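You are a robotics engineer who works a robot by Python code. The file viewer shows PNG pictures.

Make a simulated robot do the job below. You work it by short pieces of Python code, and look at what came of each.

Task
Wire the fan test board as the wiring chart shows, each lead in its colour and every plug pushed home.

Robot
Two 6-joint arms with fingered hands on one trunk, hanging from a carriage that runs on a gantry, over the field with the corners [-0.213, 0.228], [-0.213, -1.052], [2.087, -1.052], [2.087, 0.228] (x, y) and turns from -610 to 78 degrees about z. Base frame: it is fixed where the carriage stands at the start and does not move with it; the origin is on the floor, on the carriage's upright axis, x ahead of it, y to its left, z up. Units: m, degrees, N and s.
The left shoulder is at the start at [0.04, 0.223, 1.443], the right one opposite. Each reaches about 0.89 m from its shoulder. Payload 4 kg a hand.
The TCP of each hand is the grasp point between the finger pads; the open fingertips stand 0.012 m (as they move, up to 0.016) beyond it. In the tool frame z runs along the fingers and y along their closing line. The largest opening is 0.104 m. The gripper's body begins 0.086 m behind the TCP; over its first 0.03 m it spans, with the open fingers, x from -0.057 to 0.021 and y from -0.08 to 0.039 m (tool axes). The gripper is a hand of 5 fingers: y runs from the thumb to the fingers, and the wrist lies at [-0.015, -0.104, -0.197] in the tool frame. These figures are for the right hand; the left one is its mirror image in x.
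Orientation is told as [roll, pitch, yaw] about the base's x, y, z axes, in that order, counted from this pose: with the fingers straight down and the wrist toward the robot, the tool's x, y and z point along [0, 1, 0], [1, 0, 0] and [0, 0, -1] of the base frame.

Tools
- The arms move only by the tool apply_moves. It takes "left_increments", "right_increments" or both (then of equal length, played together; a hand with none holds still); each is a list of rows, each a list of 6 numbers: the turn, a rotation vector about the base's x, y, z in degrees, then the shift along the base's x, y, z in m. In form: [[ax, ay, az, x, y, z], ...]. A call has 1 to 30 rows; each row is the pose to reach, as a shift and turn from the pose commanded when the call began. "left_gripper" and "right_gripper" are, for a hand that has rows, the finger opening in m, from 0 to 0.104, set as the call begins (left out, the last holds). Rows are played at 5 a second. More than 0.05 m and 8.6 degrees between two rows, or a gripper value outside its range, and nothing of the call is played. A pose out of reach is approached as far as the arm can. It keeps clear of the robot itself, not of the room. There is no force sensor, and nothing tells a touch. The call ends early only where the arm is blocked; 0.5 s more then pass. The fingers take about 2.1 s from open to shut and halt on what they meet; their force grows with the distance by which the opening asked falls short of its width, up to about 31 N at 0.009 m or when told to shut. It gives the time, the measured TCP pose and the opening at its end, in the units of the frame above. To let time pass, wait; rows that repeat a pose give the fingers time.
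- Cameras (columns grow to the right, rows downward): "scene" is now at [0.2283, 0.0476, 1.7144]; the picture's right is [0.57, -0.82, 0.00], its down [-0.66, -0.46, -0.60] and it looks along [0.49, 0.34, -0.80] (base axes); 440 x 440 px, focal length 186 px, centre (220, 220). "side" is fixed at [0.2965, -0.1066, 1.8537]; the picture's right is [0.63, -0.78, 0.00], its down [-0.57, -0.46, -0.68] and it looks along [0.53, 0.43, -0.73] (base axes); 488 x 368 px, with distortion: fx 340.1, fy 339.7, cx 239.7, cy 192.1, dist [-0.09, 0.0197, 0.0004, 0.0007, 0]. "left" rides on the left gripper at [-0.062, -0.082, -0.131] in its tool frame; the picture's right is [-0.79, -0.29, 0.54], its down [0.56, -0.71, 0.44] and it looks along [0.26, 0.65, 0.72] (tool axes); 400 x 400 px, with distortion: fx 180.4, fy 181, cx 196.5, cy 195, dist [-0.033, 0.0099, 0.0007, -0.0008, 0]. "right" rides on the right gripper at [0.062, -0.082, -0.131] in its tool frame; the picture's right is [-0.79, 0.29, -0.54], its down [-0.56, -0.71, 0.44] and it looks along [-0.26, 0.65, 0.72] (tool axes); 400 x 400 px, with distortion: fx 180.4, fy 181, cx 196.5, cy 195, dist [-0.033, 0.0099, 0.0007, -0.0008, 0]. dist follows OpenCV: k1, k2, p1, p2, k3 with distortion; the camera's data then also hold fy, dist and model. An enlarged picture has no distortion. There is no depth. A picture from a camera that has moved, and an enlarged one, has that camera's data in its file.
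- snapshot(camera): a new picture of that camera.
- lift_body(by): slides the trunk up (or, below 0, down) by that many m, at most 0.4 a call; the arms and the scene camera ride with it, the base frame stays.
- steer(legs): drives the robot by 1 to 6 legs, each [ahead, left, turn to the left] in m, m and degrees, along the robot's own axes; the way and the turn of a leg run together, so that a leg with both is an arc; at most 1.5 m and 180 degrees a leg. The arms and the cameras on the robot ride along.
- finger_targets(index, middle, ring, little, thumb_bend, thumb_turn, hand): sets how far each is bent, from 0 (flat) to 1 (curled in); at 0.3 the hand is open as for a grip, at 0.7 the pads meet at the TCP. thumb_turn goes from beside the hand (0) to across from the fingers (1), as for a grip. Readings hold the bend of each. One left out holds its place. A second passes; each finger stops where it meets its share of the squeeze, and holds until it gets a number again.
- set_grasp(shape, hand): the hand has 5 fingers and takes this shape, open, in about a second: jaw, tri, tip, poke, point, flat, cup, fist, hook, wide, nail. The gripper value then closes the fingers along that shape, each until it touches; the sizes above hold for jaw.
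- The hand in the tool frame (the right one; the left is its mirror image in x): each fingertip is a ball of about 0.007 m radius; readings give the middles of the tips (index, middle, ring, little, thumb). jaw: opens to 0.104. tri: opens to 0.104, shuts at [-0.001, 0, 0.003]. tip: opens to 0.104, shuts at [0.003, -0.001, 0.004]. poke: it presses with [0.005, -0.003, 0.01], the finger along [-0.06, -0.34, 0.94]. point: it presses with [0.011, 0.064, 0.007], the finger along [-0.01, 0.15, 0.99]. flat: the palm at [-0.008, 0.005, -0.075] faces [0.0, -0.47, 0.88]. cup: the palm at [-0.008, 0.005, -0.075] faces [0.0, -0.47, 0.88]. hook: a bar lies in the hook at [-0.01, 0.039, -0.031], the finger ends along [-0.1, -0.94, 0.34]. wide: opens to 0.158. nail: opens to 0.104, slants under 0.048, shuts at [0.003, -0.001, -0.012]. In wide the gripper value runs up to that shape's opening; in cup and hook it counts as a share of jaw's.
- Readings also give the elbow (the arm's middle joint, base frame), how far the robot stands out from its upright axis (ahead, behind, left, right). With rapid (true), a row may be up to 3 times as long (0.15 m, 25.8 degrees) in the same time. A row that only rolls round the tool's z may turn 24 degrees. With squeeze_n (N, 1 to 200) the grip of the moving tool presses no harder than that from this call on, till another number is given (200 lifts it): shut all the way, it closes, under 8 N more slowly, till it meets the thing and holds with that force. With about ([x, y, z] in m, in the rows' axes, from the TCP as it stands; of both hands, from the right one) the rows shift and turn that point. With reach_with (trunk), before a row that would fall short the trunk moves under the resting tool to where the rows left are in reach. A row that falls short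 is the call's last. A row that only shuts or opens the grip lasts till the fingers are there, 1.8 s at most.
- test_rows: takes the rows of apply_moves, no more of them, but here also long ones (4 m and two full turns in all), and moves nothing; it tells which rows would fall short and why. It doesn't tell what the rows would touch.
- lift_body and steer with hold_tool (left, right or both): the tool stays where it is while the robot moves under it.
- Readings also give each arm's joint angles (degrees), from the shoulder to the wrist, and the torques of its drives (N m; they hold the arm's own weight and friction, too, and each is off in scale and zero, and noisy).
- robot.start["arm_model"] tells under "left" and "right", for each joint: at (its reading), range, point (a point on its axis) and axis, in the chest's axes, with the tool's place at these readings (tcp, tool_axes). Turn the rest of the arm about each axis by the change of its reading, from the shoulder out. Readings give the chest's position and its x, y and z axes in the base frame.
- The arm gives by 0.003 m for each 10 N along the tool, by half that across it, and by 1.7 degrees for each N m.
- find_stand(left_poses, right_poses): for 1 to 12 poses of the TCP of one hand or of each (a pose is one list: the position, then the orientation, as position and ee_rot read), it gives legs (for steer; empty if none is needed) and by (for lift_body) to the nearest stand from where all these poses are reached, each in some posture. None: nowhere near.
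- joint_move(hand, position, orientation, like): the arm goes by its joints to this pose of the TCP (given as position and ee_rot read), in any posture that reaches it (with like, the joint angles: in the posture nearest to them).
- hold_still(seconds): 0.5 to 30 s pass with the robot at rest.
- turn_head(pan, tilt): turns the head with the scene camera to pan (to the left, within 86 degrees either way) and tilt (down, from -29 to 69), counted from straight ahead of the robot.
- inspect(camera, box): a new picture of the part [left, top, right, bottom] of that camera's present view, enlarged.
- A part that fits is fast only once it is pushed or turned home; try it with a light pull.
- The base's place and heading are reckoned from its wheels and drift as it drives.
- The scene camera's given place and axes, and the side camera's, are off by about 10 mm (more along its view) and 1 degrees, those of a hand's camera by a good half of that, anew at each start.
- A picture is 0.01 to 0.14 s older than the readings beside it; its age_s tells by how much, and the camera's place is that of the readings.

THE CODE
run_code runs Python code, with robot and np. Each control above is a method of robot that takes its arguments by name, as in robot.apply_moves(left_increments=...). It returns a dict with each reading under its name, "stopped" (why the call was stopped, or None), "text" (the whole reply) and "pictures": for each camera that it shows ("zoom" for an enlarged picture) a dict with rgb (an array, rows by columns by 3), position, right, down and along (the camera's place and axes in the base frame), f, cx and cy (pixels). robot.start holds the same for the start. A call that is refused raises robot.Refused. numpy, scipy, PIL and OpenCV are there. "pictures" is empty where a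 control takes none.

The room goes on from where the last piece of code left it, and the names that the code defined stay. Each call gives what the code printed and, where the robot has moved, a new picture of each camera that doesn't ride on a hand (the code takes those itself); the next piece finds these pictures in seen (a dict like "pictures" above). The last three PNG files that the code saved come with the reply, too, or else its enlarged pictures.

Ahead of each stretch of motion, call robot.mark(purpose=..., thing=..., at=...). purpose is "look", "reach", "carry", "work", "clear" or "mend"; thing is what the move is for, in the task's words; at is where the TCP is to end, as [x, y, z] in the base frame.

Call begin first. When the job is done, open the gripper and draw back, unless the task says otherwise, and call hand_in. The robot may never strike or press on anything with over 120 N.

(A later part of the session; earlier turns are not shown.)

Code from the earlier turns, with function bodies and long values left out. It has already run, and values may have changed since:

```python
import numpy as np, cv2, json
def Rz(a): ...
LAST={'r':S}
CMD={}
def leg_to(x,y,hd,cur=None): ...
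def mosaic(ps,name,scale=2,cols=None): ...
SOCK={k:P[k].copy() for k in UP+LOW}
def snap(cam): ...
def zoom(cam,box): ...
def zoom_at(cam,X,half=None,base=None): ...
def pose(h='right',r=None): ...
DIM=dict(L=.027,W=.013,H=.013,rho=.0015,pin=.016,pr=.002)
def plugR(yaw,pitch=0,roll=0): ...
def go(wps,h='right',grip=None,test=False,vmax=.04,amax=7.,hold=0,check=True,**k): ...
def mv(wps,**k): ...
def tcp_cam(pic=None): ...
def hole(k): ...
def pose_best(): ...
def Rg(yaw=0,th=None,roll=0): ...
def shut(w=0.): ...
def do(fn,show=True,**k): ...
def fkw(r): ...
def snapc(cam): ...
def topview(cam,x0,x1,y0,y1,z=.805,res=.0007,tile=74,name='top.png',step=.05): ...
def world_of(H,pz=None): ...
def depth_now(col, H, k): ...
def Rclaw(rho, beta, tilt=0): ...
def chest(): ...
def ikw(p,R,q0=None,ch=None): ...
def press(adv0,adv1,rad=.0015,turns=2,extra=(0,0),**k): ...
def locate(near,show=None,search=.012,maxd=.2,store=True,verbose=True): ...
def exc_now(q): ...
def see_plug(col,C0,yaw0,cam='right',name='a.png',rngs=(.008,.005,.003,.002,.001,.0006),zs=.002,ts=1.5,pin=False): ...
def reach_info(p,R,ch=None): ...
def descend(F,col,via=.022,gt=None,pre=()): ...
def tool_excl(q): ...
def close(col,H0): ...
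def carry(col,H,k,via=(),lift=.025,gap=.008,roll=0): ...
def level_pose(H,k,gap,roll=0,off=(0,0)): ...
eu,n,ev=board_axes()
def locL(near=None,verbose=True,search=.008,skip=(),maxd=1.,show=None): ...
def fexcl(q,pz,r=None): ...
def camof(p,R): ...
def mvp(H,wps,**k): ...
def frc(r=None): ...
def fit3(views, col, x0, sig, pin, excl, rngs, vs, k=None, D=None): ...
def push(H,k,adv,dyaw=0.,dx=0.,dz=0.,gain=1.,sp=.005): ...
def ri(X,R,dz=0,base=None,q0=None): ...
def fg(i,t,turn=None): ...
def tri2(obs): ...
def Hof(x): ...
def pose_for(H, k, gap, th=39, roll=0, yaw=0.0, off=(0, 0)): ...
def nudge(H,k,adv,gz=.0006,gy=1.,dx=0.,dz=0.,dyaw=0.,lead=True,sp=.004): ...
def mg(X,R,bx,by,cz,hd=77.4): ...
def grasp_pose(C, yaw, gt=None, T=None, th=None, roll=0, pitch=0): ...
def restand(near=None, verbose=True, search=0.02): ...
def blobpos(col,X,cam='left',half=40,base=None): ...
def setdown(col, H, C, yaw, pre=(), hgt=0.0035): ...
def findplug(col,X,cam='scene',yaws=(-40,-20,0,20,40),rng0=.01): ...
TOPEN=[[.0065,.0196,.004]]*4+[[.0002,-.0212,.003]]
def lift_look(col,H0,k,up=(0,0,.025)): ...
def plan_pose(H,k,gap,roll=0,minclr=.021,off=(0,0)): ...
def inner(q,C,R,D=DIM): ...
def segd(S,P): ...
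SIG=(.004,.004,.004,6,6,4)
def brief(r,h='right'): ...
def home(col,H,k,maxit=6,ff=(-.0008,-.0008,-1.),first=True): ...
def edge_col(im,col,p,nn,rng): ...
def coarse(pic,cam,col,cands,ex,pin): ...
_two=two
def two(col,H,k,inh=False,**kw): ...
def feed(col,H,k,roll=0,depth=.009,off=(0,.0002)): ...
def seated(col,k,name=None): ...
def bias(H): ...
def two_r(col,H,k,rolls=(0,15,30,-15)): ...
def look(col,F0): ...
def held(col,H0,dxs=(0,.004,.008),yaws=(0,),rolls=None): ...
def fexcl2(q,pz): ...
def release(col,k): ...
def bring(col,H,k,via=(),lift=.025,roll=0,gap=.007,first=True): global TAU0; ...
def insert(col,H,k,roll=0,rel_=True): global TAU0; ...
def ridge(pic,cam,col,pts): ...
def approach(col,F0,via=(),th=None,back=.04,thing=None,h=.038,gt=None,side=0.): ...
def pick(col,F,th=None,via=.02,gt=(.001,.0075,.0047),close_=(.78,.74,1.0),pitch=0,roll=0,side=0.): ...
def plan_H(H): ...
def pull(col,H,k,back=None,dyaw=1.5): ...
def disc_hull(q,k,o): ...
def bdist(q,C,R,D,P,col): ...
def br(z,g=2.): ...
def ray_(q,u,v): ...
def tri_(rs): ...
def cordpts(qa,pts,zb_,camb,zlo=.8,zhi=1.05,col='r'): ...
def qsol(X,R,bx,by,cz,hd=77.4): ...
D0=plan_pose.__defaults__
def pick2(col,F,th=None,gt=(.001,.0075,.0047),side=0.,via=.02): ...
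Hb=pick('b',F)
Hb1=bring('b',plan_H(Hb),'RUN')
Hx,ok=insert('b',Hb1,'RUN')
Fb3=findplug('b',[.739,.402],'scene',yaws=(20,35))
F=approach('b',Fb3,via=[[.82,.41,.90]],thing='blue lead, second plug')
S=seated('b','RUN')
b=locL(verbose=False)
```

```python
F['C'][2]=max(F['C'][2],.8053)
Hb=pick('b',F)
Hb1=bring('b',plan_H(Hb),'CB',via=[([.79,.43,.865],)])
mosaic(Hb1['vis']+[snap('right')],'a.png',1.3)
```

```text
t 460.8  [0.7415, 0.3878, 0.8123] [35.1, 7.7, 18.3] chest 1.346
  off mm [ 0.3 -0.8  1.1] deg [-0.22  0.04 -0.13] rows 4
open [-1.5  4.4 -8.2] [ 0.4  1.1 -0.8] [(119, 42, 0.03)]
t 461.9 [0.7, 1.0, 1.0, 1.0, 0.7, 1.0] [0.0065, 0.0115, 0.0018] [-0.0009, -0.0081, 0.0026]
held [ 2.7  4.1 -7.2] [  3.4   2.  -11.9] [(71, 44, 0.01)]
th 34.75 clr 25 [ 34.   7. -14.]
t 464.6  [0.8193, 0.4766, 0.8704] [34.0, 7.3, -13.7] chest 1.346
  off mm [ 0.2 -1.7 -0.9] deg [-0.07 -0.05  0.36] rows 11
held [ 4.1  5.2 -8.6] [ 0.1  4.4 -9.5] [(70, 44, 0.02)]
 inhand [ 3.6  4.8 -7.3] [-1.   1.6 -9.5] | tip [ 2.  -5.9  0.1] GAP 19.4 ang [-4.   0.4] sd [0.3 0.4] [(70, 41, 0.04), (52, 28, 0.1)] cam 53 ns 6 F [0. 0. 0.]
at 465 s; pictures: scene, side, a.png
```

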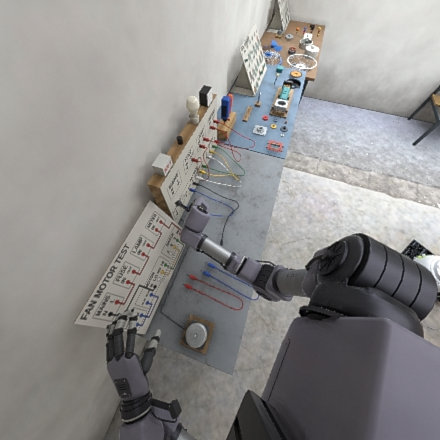

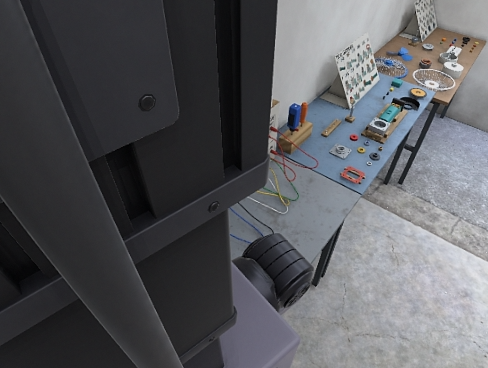

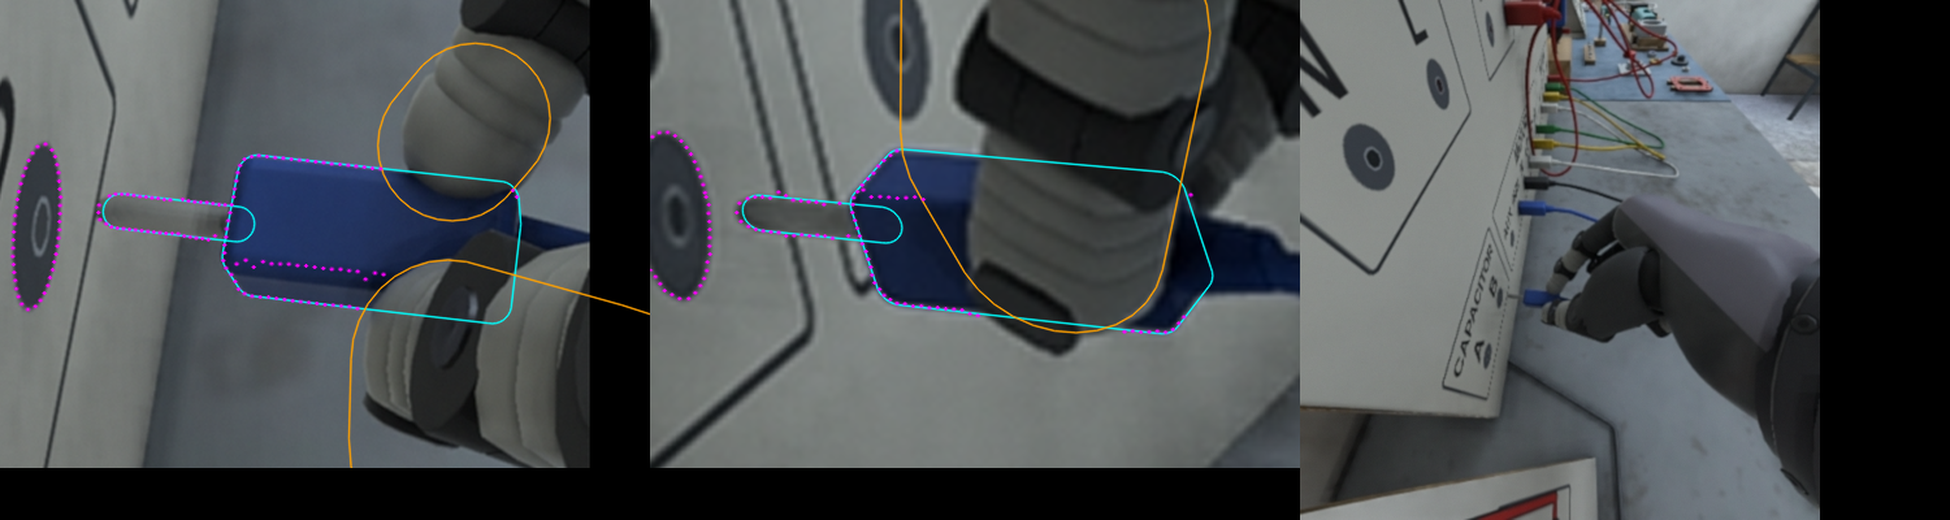

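```python
Hx,ok=insert('b',Hb1,'CB');print(ok,frc())
tv=topview('scene',.44,1.04,.06,.56,res=.0006,name='b.png',step=.02)
```

```text
t 465.4  [0.8204, 0.4786, 0.8694] [34.0, 7.3, -10.3] chest 1.346
  off mm [ 1.3 -2.7 -2.1] deg [ 0.18 -0.05 -0.67] rows 3
 inhand [ 3.5  4.8 -7.1] [-1.3  1.5 -9.5] | tip [ 0.  -3.3  0.6] GAP 16.8 ang [-0.9  0.2] sd [0.3 0.4] [(68, 43, 0.04), (55, 29, 0.11)] cam 54 ns 6 F [0. 0. 0.]
t 466.7  [0.8191, 0.49, 0.87] [33.4, 7.3, -9.1] chest 1.346
  off mm [-0.1 -3.3 -1.6] deg [-0.4   0.05  0.34] rows 5
 inhand [ 3.5  4.4 -6.9] [ -1.7   2.1 -10.4] | tip [ 0.   6.6 -0. ] GAP 6.9 ang [-0.   0.3] sd [0.5 0.5] [(66, 0, 0.02), (56, 0, 0.09)] cam 45 ns 6 F [-0.5  5.  -1.4]
t 468.0  [0.8198, 0.498, 0.8682] [33.1, 7.3, -10.5] chest 1.346
  off mm [ 1.9 -5.7 -2.1] deg [-0.41  0.11 -0.45] rows 5
 inhand [ 3.1  2.8 -6.3] [ -0.8   2.7 -12.8] | tip [ 0.  13.4  0.1] GAP 0.1 ang [-0.4  0.6] sd [0.6 0.6] [(55, 0, 0.04), (52, 0, 0.1)] cam 35 ns 5 F [ 0.  14.5 -5.3]
t 469.4  [0.8181, 0.4944, 0.8706] [33.8, 7.5, -8.4] chest 1.346
  off mm [-2.3  9.7 -0.3] deg [0.6  0.26 0.35] rows 5
 inhand [ 3.9  5.9 -7. ] [-3.9  0.2 -9.2] | tip [ 0.3 13.2 -0.2] GAP 0.3 ang [-1.5 -1.2] sd [0.6 0.5] [(62, 0, 0.02), (56, 0, 0.12)] cam 42 ns 5 F [-0.6 -4.5  0.9]
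t 470.6 [0.61, 1.0, 1.0, 1.0, 0.6, 1.0] [0.0068, 0.0203, 0.0039] [0.0006, -0.0208, 0.0023]
True [ 0.6  2.9 -1.8]
at 471 s; pictures: scene, side, a.png, b.png
```

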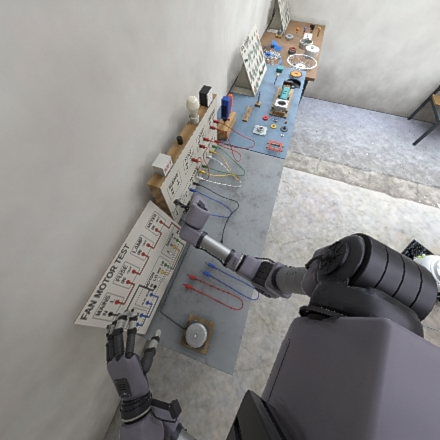

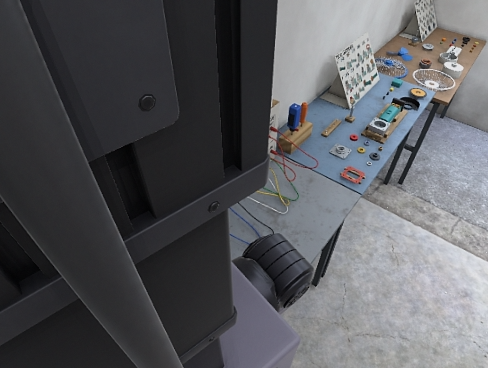

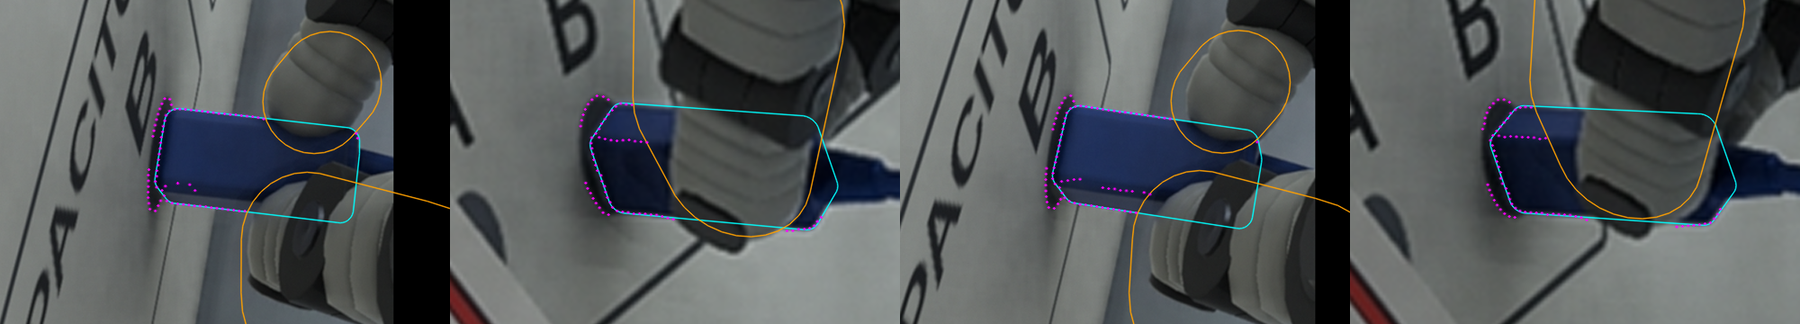

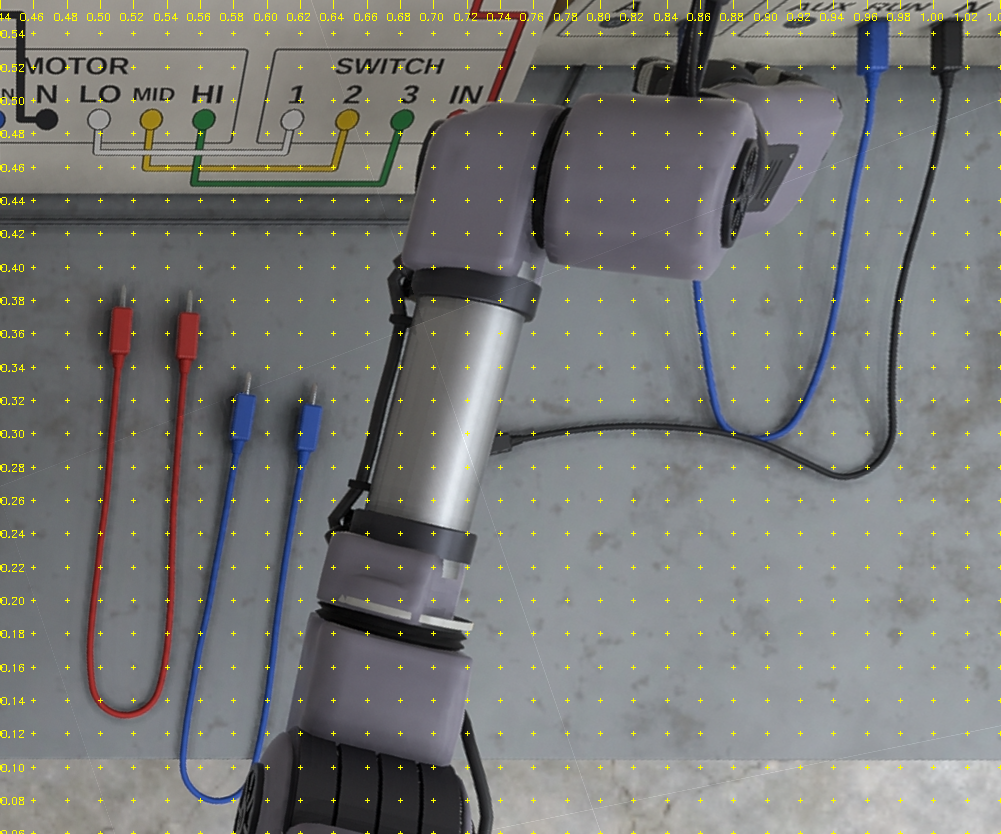

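```python
PS=dict(b2=([.624,.294,.812],-8),b1=([.60,.30,.812],50),b1z=([.584,.30,.812],-8),r2=([.551,.348,.812],-3),r1=([.53,.35,.812],60),r1z=([.511,.352,.812],-3),k1=([.738,.29,.812],100),AUX=([.875,.50,.87],-5),CA=([.772,.50,.87],-5),ML=([.842,.50,1.005],-5),FI=([.932,.50,1.005],-5),MN=([.792,.50,1.005],-5),up=([.66,.33,1.08],0))
def visCA(bx,by,cz):
    c=np.array([bx-.065,by+.215,cz-.29]);f=.0544/(.7809-c[0]);y=.5243-f*(.5243-c[1]);z=.8647+f*(c[2]-.8647);return round(1000*(z-(.8005+(y-.4475)*1.732)))
print(list(PS))
for bx,by,cz in[(.22,.045,1.346),(.17,.045,1.346),(.17,.045,1.43),(.17,0,1.346),(.17,0,1.43),(.20,0,1.43),(.20,-.03,1.40),(.22,-.03,1.43),(.24,-.02,1.45),(.14,0,1.4)]:
    print((bx,by,cz),'vis',visCA(bx,by,cz),[mg(X_,Rg(y),bx,by,cz) for X_,y in PS.values()])
print(pose('left')[0],LAST['r']['robot x, y, heading'])
mosaic([snap('left')],'a.png',2)
```

```text
['b2', 'b1', 'b1z', 'r2', 'r1', 'r1z', 'k1', 'AUX', 'CA', 'ML', 'FI', 'MN', 'up']
(0.22, 0.045, 1.346) vis -12 [18, 30, 10, 4, 29, -1, 54, 44, 33, 33, 43, 30, -1]
(0.17, 0.045, 1.346) vis -17 [28, 26, 19, 13, 32, 6, 48, 41, 39, 38, 49, 33, -1]
(0.17, 0.045, 1.43) vis -10 [27, 19, 21, 17, 28, 12, -1, 7, 36, 47, 37, 43, 10]
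(0.17, 0, 1.346) vis -10 [25, 32, 18, 13, 36, 6, 44, 25, 36, 42, 37, 37, 8]
(0.17, 0, 1.43) vis -4 [25, 23, 20, 16, 31, 11, -1, -1, 24, 43, 18, 39, 17]
(0.2, 0, 1.43) vis -1 [22, 24, 16, 12, 28, 8, 17, -1, 30, 41, 31, 36, 16]
(0.2, -0.03, 1.4) vis 1 [20, 30, 14, 11, 28, 6, 28, -1, 29, 40, 25, 35, 18]
(0.22, -0.03, 1.43) vis 6 [18, 26, 13, 10, 24, 6, 21, -1, 22, 37, 25, 32, 20]
(0.24, -0.02, 1.45) vis 9 [17, 22, 12, 9, 22, 5, 23, -1, 21, 35, 30, 30, 16]
(0.14, 0, 1.4) vis -9 [30, 25, 24, 19, 34, 13, -1, -1, 28, 45, 9, 43, 15]
[0.36783591 0.38917314 1.05      ] [0.3301, 0.0496, 77.2]
at 471 s; pictures: a.png
```

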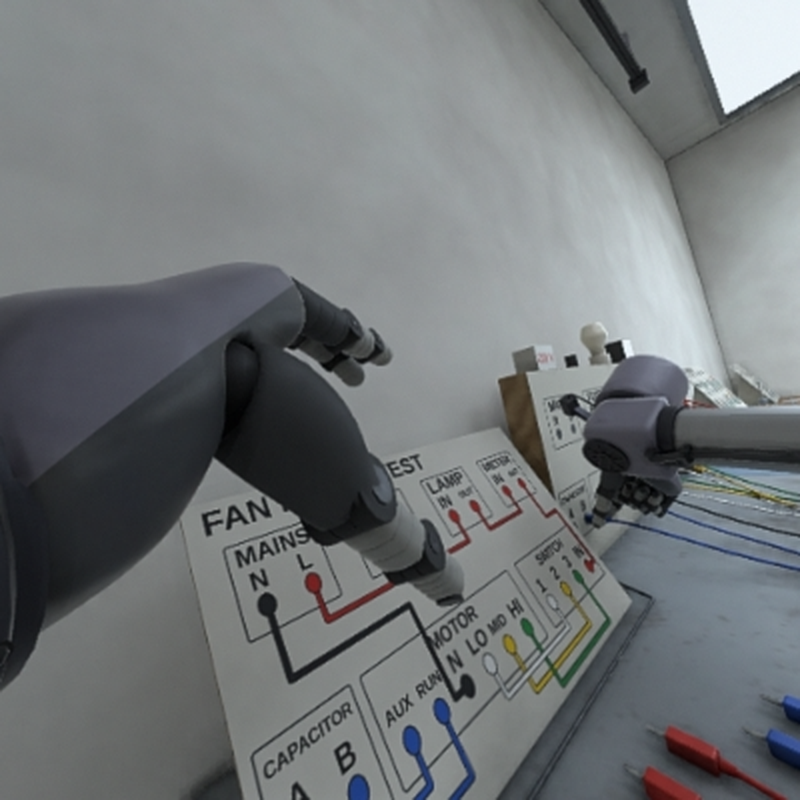

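```python
Fb2=findplug('b',[.624,.305],'scene',yaws=(-15,-5));print(mg([.875,.50,.87],Rg(-5),.20,.02,1.346),mg([.551,.348,.812],Rg(-3),.20,.02,1.346),mg([.551,.348,.812],Rg(-3),.18,.02,1.346),mg([.875,.50,.87],Rg(-5),.18,.02,1.346))
BX,BY=.19,.02;cx,cy,ch=LAST['r']['robot x, y, heading'];dv=np.array([BX-cx,BY-cy,0])
pg,Rn=grasp_pose(Fb2['C'],Fb2['x'][3],T=TOPEN);pa=pg-Rn[:,2]*.055;p,R=tcp_cam()
robot.mark(purpose='reach',thing='second blue lead, first plug',at=pg.round(3).tolist())
r=mv([(p-R[:,2]*.04+[.003,0,0],R,.02),(np.array([.79,.39,.90]),Rn,.04),(pa-dv,Rn,.035)])
S=seated('b','CB')
r=do('steer',show=False,legs=[leg_to(BX,BY,77.2)]);print(r['stopped'],r['robot x, y, heading'],r['time']);restand()
x=Fb2['x'].copy();x[4:]=0;F=look('b',dict(C=Fb2['C'],x=x));print(tcp_cam()[0])
b=locL();mosaic([F['vis'][0],br(zoom_at('left',SOCK['CB']-n*.02,base=b),1.2),S['vis'][0],snap('right')],'a.png',1.6,2)
```

```text
found [0.6247 0.3028 0.8064] [-9.1 -0.  -4.2] [(85, 0, 0.27)]
41 8 11 36
t 472.7  [0.7571, 0.2892, 0.8547] [35.2, 7.7, -19.9] chest 1.346
  off mm [ 0.2 -0.1 -2.3] deg [-0.05  0.13 -0.3 ] rows 9
CB seated gap 0.48 [-0.8 -0.2 -3.8] [(127, 0, 0.01)]
None [0.1915, 0.0127, 77.2] 474.4
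stand 8 [0.7 0. ] -0.06 n 3 5 cost 2.7 [ 0.8  0.1 -0.3] [-0.9  0.  -0.1]
plug [0.6241 0.3024 0.8055] [-9.   0.1 -0. ] [(118, 0, 0.02)]
[0.6203076  0.25916605 0.85571038]
locL 3 rms px 0.03 [ 1.   0.2 -0.4]
at 474 s; pictures: scene, side, a.png
```

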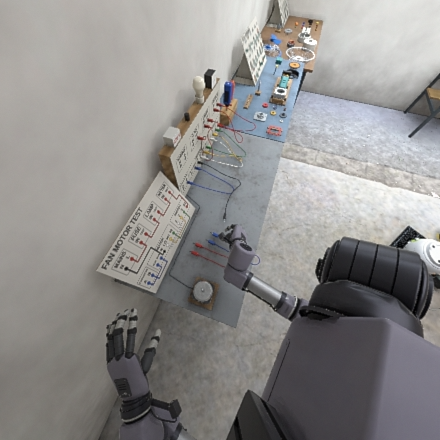

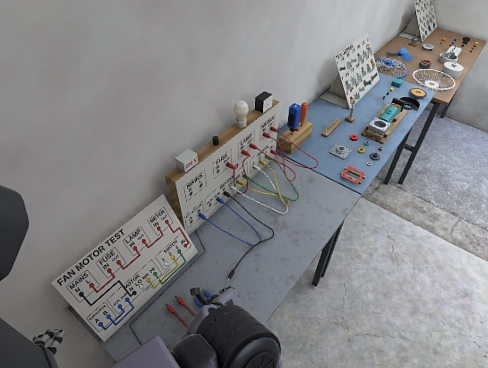

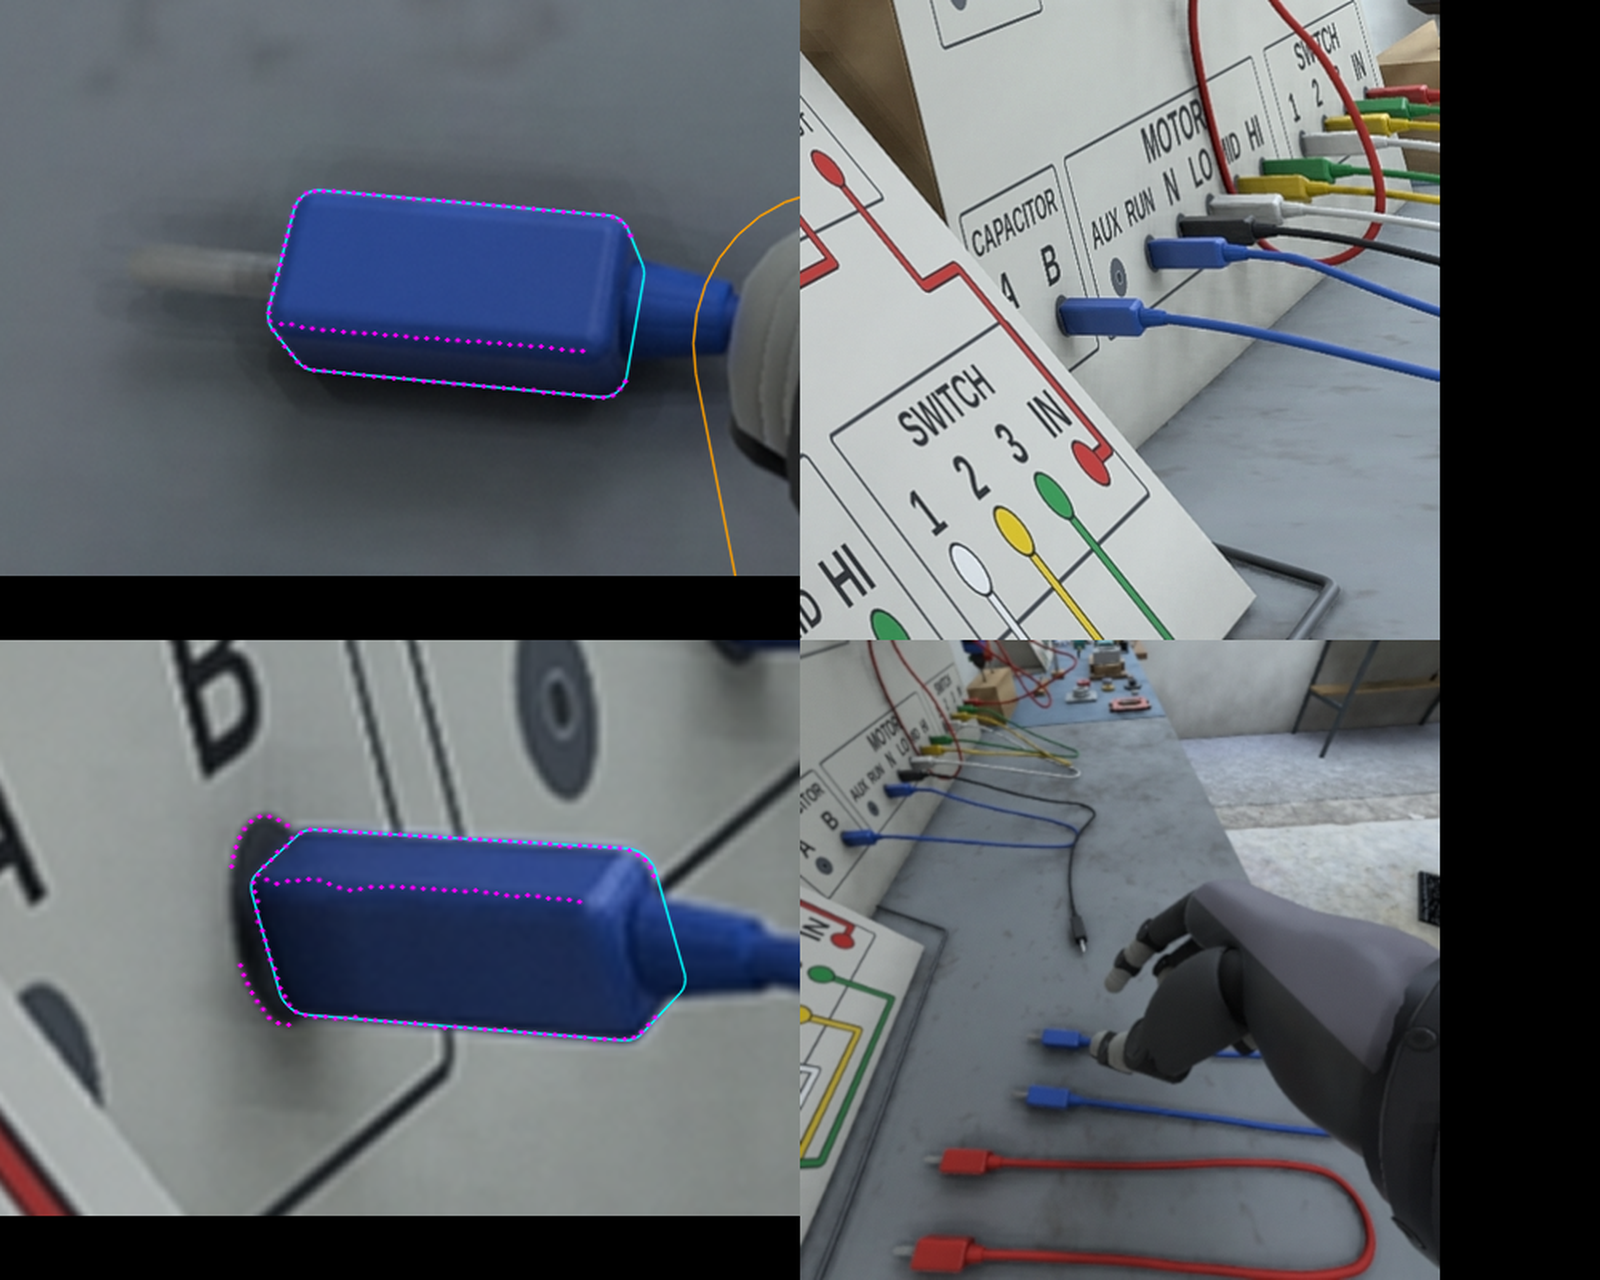

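```python
F['C'][2]=max(F['C'][2],.8055)
Hb=pick('b',F)
p,R=tcp_cam();pa,Ra,th,clr=plan_pose(plan_H(Hb),'AUX',.007)
for V in([[.635,.33,1.0],[.76,.40,1.02],[.86,.43,.94]],[[.64,.34,.97],[.76,.40,.99],[.86,.43,.93]],[[.65,.35,.94],[.76,.40,.97],[.86,.43,.92]]):
    CMD['right']=pose_best();tx,nr=go([(p+[0,0,.025],R,.018)]+[(np.array(v),Ra,.04) for v in V]+[(pa-n*.018+ev*.006,Ra,.04),(pa,Ra,.012)],test=True);print(V,tx[:200],nr)
mosaic([Hb['vis'][0],snap('right')],'a.png',1.3)
```

```text
t 475.8  [0.6195, 0.2912, 0.8103] [35.2, 7.6, -19.9] chest 1.345
  off mm [-0.2 -0.1 -1.9] deg [-0.09  0.03 -0.33] rows 5
open [ 0.6  3.9 -7.5] [0.2 0.1 0.7] [(119, 42, 0.02)]
t 477.0 [0.61, 1.0, 1.0, 1.0, 0.73, 1.0] [0.0068, 0.0203, 0.0039] [-0.0009, 0.0009, 0.0001]
held [11.   1.6 -9.6] [17.1 -0.1 10.7] [(69, 46, 0.02)]
[[0.635, 0.33, 1.0], [0.76, 0.4, 1.02], [0.86, 0.43, 0.94]] every row is in reach
right fingertips at the last pose, as now bent (base frame): [[0.89, 0.481, 0.867], [0.85, 0.44, 0.905], [0.839, 0.427, 0.899], [0.83, 0.415, 0.892], [0.87, 0.482, 0.869]] 18
[[0.64, 0.34, 0.97], [0.76, 0.4, 0.99], [0.86, 0.43, 0.93]] every row is in reach
right fingertips at the last pose, as now bent (base frame): [[0.89, 0.481, 0.867], [0.85, 0.44, 0.905], [0.839, 0.427, 0.899], [0.83, 0.415, 0.892], [0.87, 0.482, 0.869]] 17
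[[0.65, 0.35, 0.94], [0.76, 0.4, 0.97], [0.86, 0.43, 0.92]] every row is in reach
right fingertips at the last pose, as now bent (base frame): [[0.89, 0.481, 0.867], [0.85, 0.44, 0.905], [0.839, 0.427, 0.899], [0.83, 0.415, 0.892], [0.87, 0.482, 0.869]] 16
at 477 s; pictures: scene, side, a.png
```

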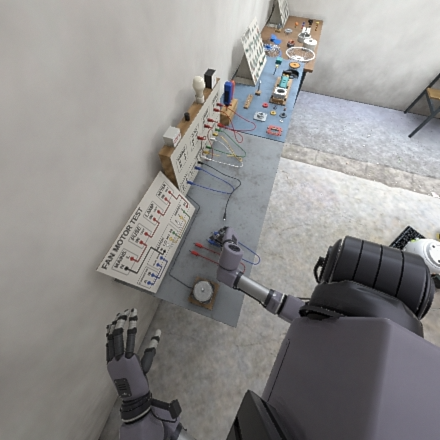

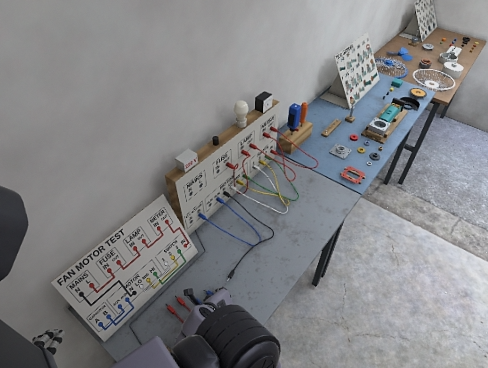

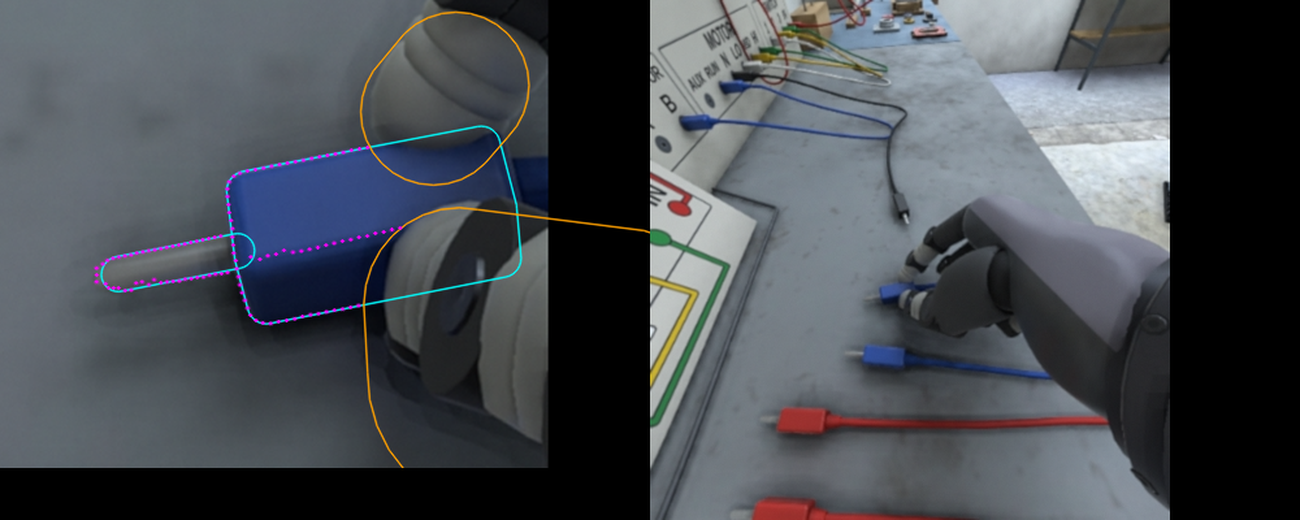

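```python
Hb1=bring('b',plan_H(Hb),'AUX',via=[([.635,.33,1.0],),([.76,.40,1.02],),([.862,.43,.935],)])
tv=topview('scene',.44,1.04,.06,.56,res=.0006,name='b.png',step=.02)
mosaic(Hb1['vis']+[snap('right')],'a.png',1.3)
```

```text
th 43.25 clr 25 [ 43.   9. -27.]
t 481.0  [0.8675, 0.4828, 0.8682] [42.2, 8.6, -26.5] chest 1.345
  off mm [-0.8 -1.5 -0.8] deg [-0.39 -0.1   0.23] rows 18
held [12.   0.7 -9.7] [22.6 -0.3 17.6] [(67, 48, 0.03)]
 inhand [10.9  0.2 -7.4] [21.6 -1.9  8.1] | tip [-3.2 -8.7  0.9] GAP 22.1 ang [4.7 4.5] sd [0.4 0.5] [(65, 48, 0.03), (52, 28, 0.11)] cam 53 ns 3 F [0. 0. 0.]
at 481 s; pictures: scene, side, b.png, a.png
```

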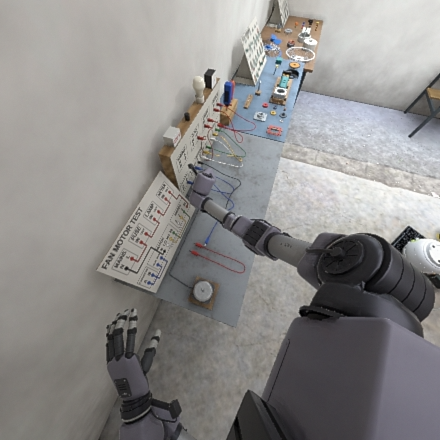

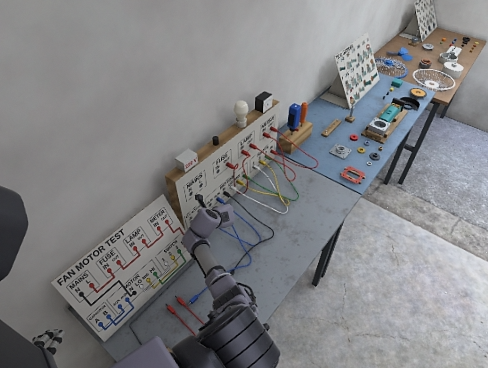

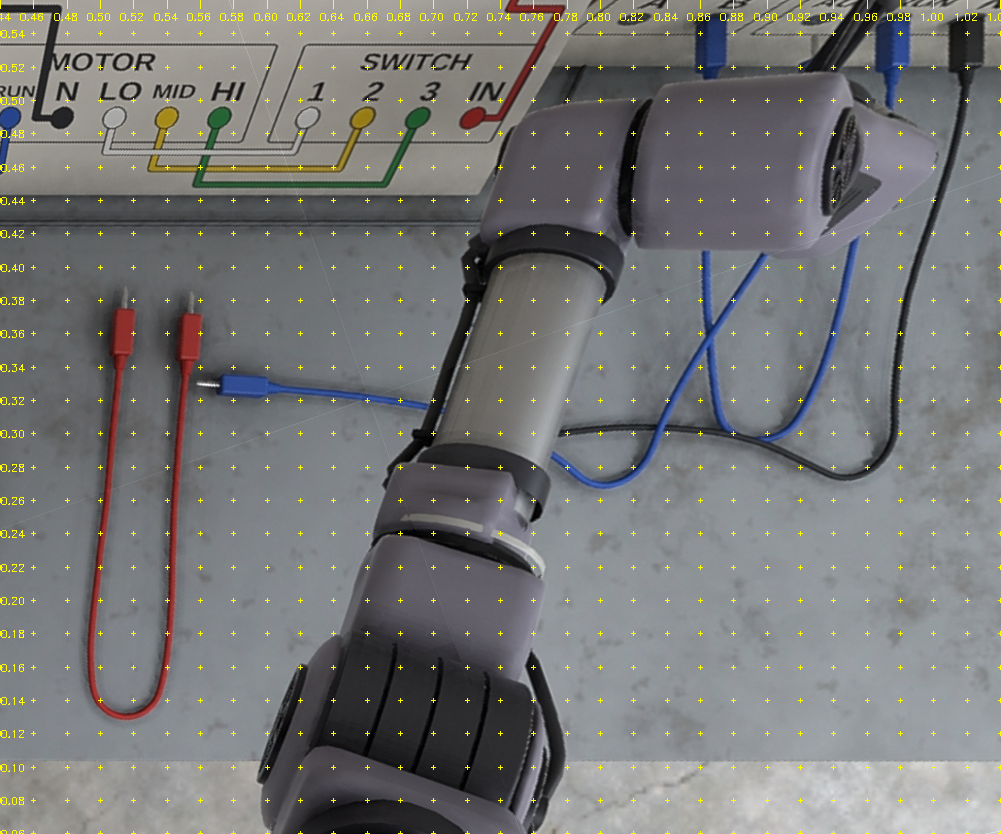

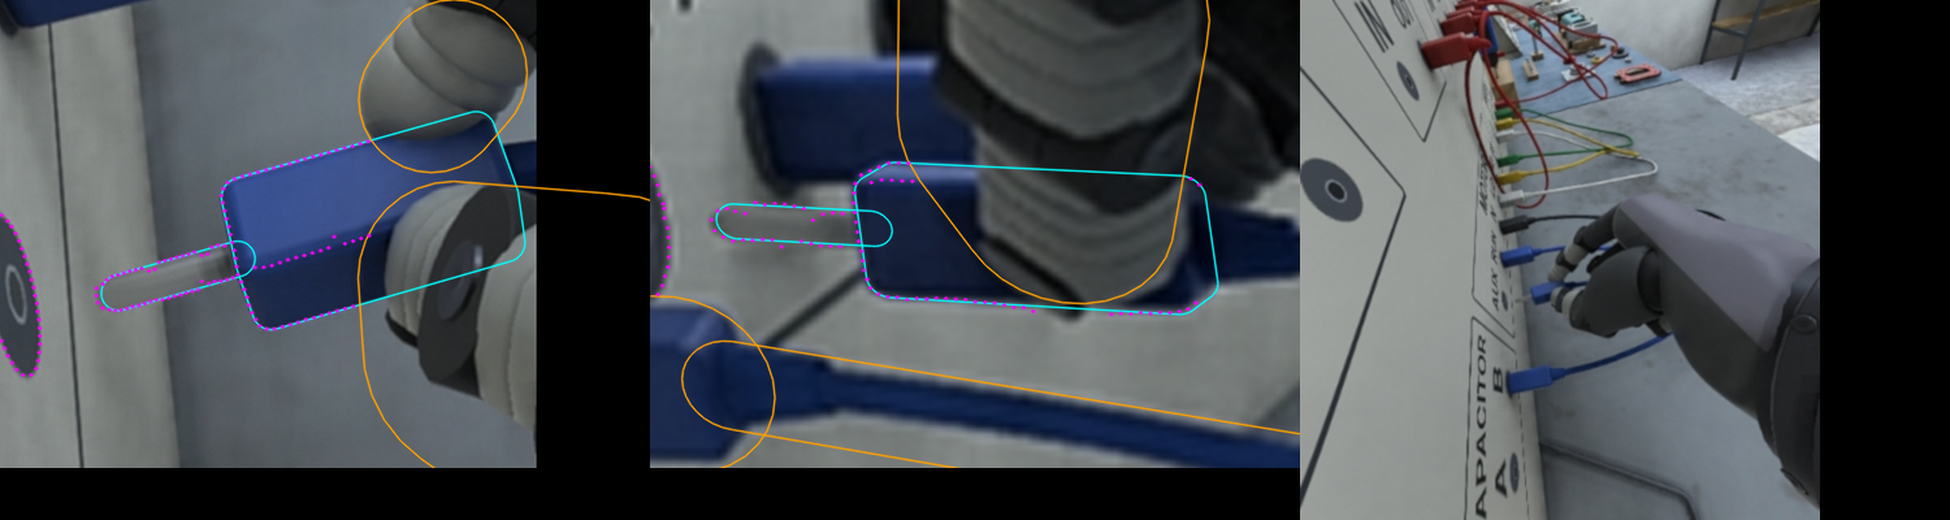

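```python
p1,R1,th,clr=plan_pose(Hb1,'AUX',.003,0,minclr=.019);print(th,clr,np.degrees(np.arcsin((R1@Hb1['R'][:,1])[2])))
r=mvp(Hb1,[(p1,R1,.008)]);TAU0=r['right_joint torques'];Hb2=two('b',Hb1,'AUX');print(r['right_bend'],r['right_fingertips'][0],r['right_fingertips'][4])
mosaic(Hb2['vis']+[br(zoom_at('left',SOCK['AUX']+[-.05,-.04,.07],half=40),1.2)],'a.png',1.3)
```

```text
44.5 0.019601856185886182 5.997978917042452
t 482.1  [0.8697, 0.4909, 0.8668] [44.0, 9.2, -31.0] chest 1.345
  off mm [ 1.3  0.1 -0.4] deg [ 0.27 -0.01 -0.03] rows 3
 inhand [11.   0.1 -7.3] [21.6 -2.5  9.5] | tip [-1.4 -1.   0.9] GAP 14.5 ang [0.  5.8] sd [0.4 0.5] [(65, 48, 0.06), (45, 27, 0.1)] cam 43 ns 4 F [0. 0. 0.]
[0.58, 1.0, 1.0, 1.0, 0.77, 1.0] [0.0066, 0.0223, 0.0034] [-0.0001, 0.0036, -0.0007]
at 482 s; pictures: scene, side, a.png
```

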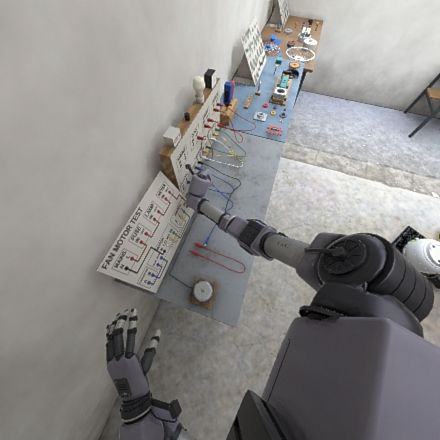

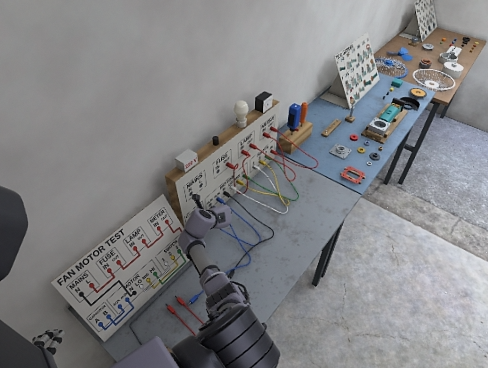

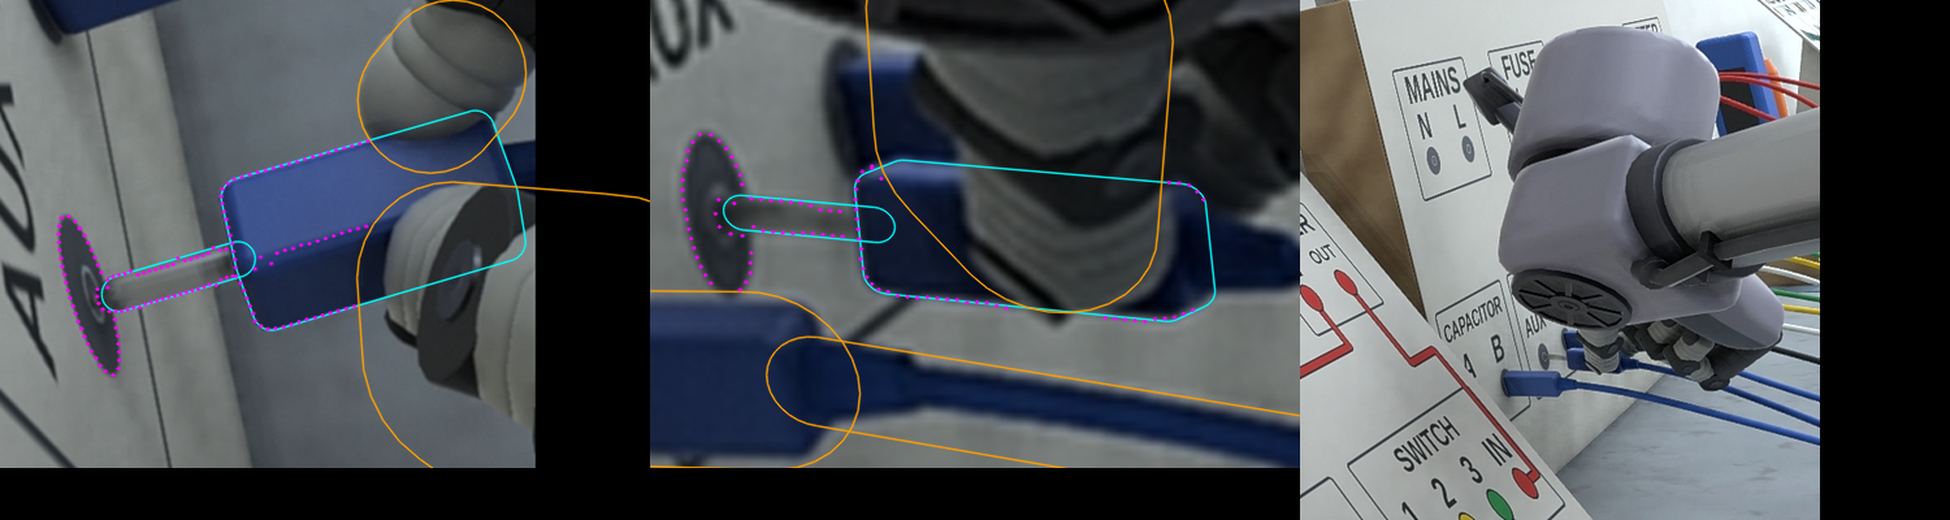

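```python
plan_pose.__defaults__=(0,.016,(0,0))
try: Hx,ok=insert('b',Hb2,'AUX',rel_=False);print(ok,LAST['r']['right_bend'])
finally: plan_pose.__defaults__=D0
```

```text
t 483.5  [0.8702, 0.4965, 0.8692] [42.1, 8.9, -31.4] chest 1.345
  off mm [ 1.8 -4.5 -2.1] deg [-0.33  0.24 -0.18] rows 6
 inhand [11.9 -0.9 -7.7] [24.9 -4.6  8.7] | tip [-0.1  3.5  0.1] GAP 10.0 ang [3.1 1.7] sd [0.6 0.4] [(64, 0, 0.02), (52, 0, 0.08)] cam 33 ns 4 F [-0.1  3.5 -0.5]
t 485.3  [0.8677, 0.507, 0.8678] [41.7, 8.4, -35.8] chest 1.344
  off mm [ 1.1 -8.3 -2.4] deg [-0.65 -0.3  -0.38] rows 7
 inhand [12.2  1.  -6.8] [27.9 -6.2 11.1] | tip [-0.2 10.7  0.1] GAP 2.8 ang [ 1.5 -0.6] sd [1.1 0.7] [(45, 0, 0.06), (51, 0, 0.15)] cam 15 ns 0 F [-2.8  8.4  0.8]
limit
NOT HOME
False [0.56, 1.0, 1.0, 1.0, 0.79, 1.0]
at 485 s; pictures: scene, side, a.png
```

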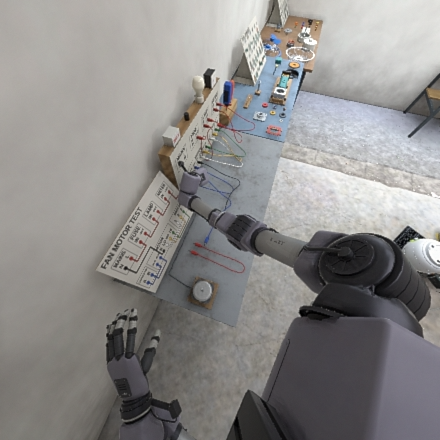

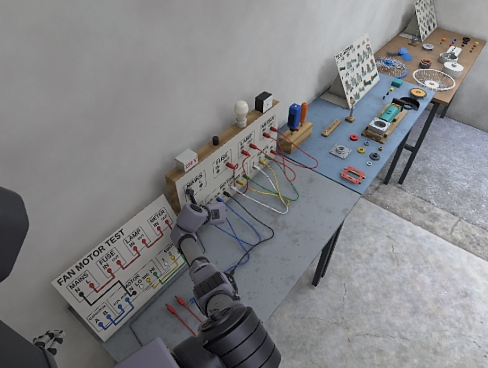

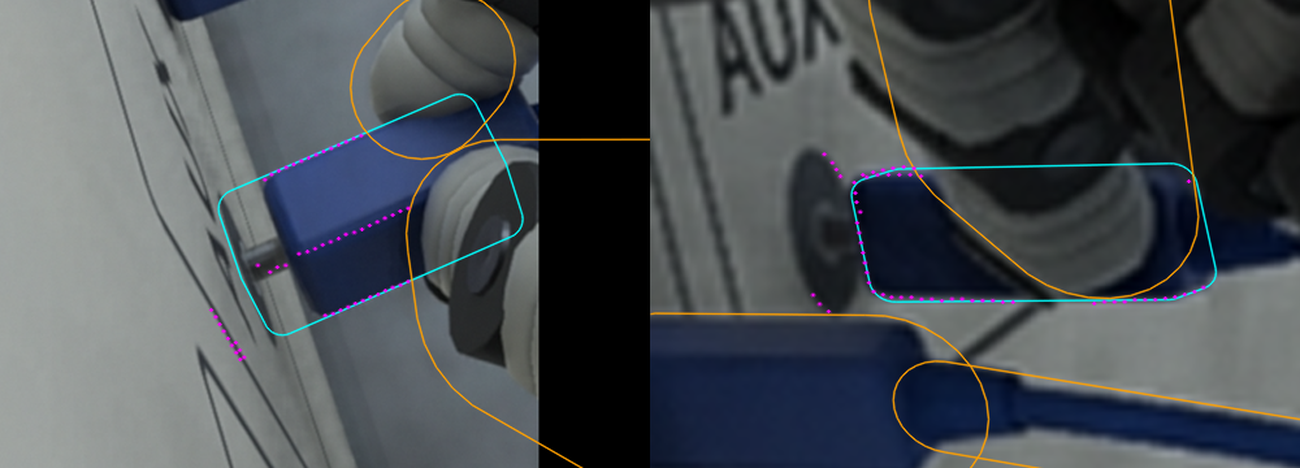

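```python
p,R=tcp_cam();print(p,(SOCK['AUX']-camof(p,R))@n)
robot.mark(purpose='mend',thing='second blue lead, plug twisted in the fingers, half in AUX',at=(p-n*.003).round(3).tolist())
Rr=Rz(3);h_=hole('AUX')-n*.022
CMD['right']=(p,R);r=go([(h_+Rr@(p-h_)-n*.006,Rr@R,.006)]);print(frc())
r=fg(.54,.66,1.0);print(frc())
p,R=tcp_cam();print(p,(SOCK['AUX']-camof(p,R))@n)
C=hole('AUX')-n*(DIM['L']/2+.003);Hq=dict(C=R.T@(C-p),R=R.T@plugR(0,0,8));Hq=_two('b',Hq,'AUX',inh=True,sig=SIG,dys=(0,.002,-.002))
mosaic(Hq['vis']+[snap('right')],'a.png',1.3)
```

```text
[0.87092268 0.50691229 0.8689052 ] 0.015393018950904447
t 486.3  [0.867, 0.5053, 0.8704] [41.9, 8.9, -32.5] chest 1.345
  off mm [-2.5  4.4  1.5] deg [0.28 0.35 0.25] rows 3
[-0.5  5.5 -0.8]
t 487.5 [0.54, 1.0, 1.0, 1.0, 0.62, 1.0] [0.0076, 0.0279, 0.0058] [-0.0052, -0.0146, 0.0016]
[-0.9  2.3 -0.7]
[0.86766416 0.50827723 0.87122567] 0.020366871640358414
 inhand [15.9 -5.2 -8. ] [21.  -7.   9.9] | tip [ 0.2 10.  -0. ] GAP 3.5 ang [-1.8 -0.4] sd [0.4 0.5] [(91, 0, 0.07), (76, 0, 0.07)] cam 20 ns 3 F [-0.9  2.3 -0.7]
at 487 s; pictures: scene, side, a.png
```

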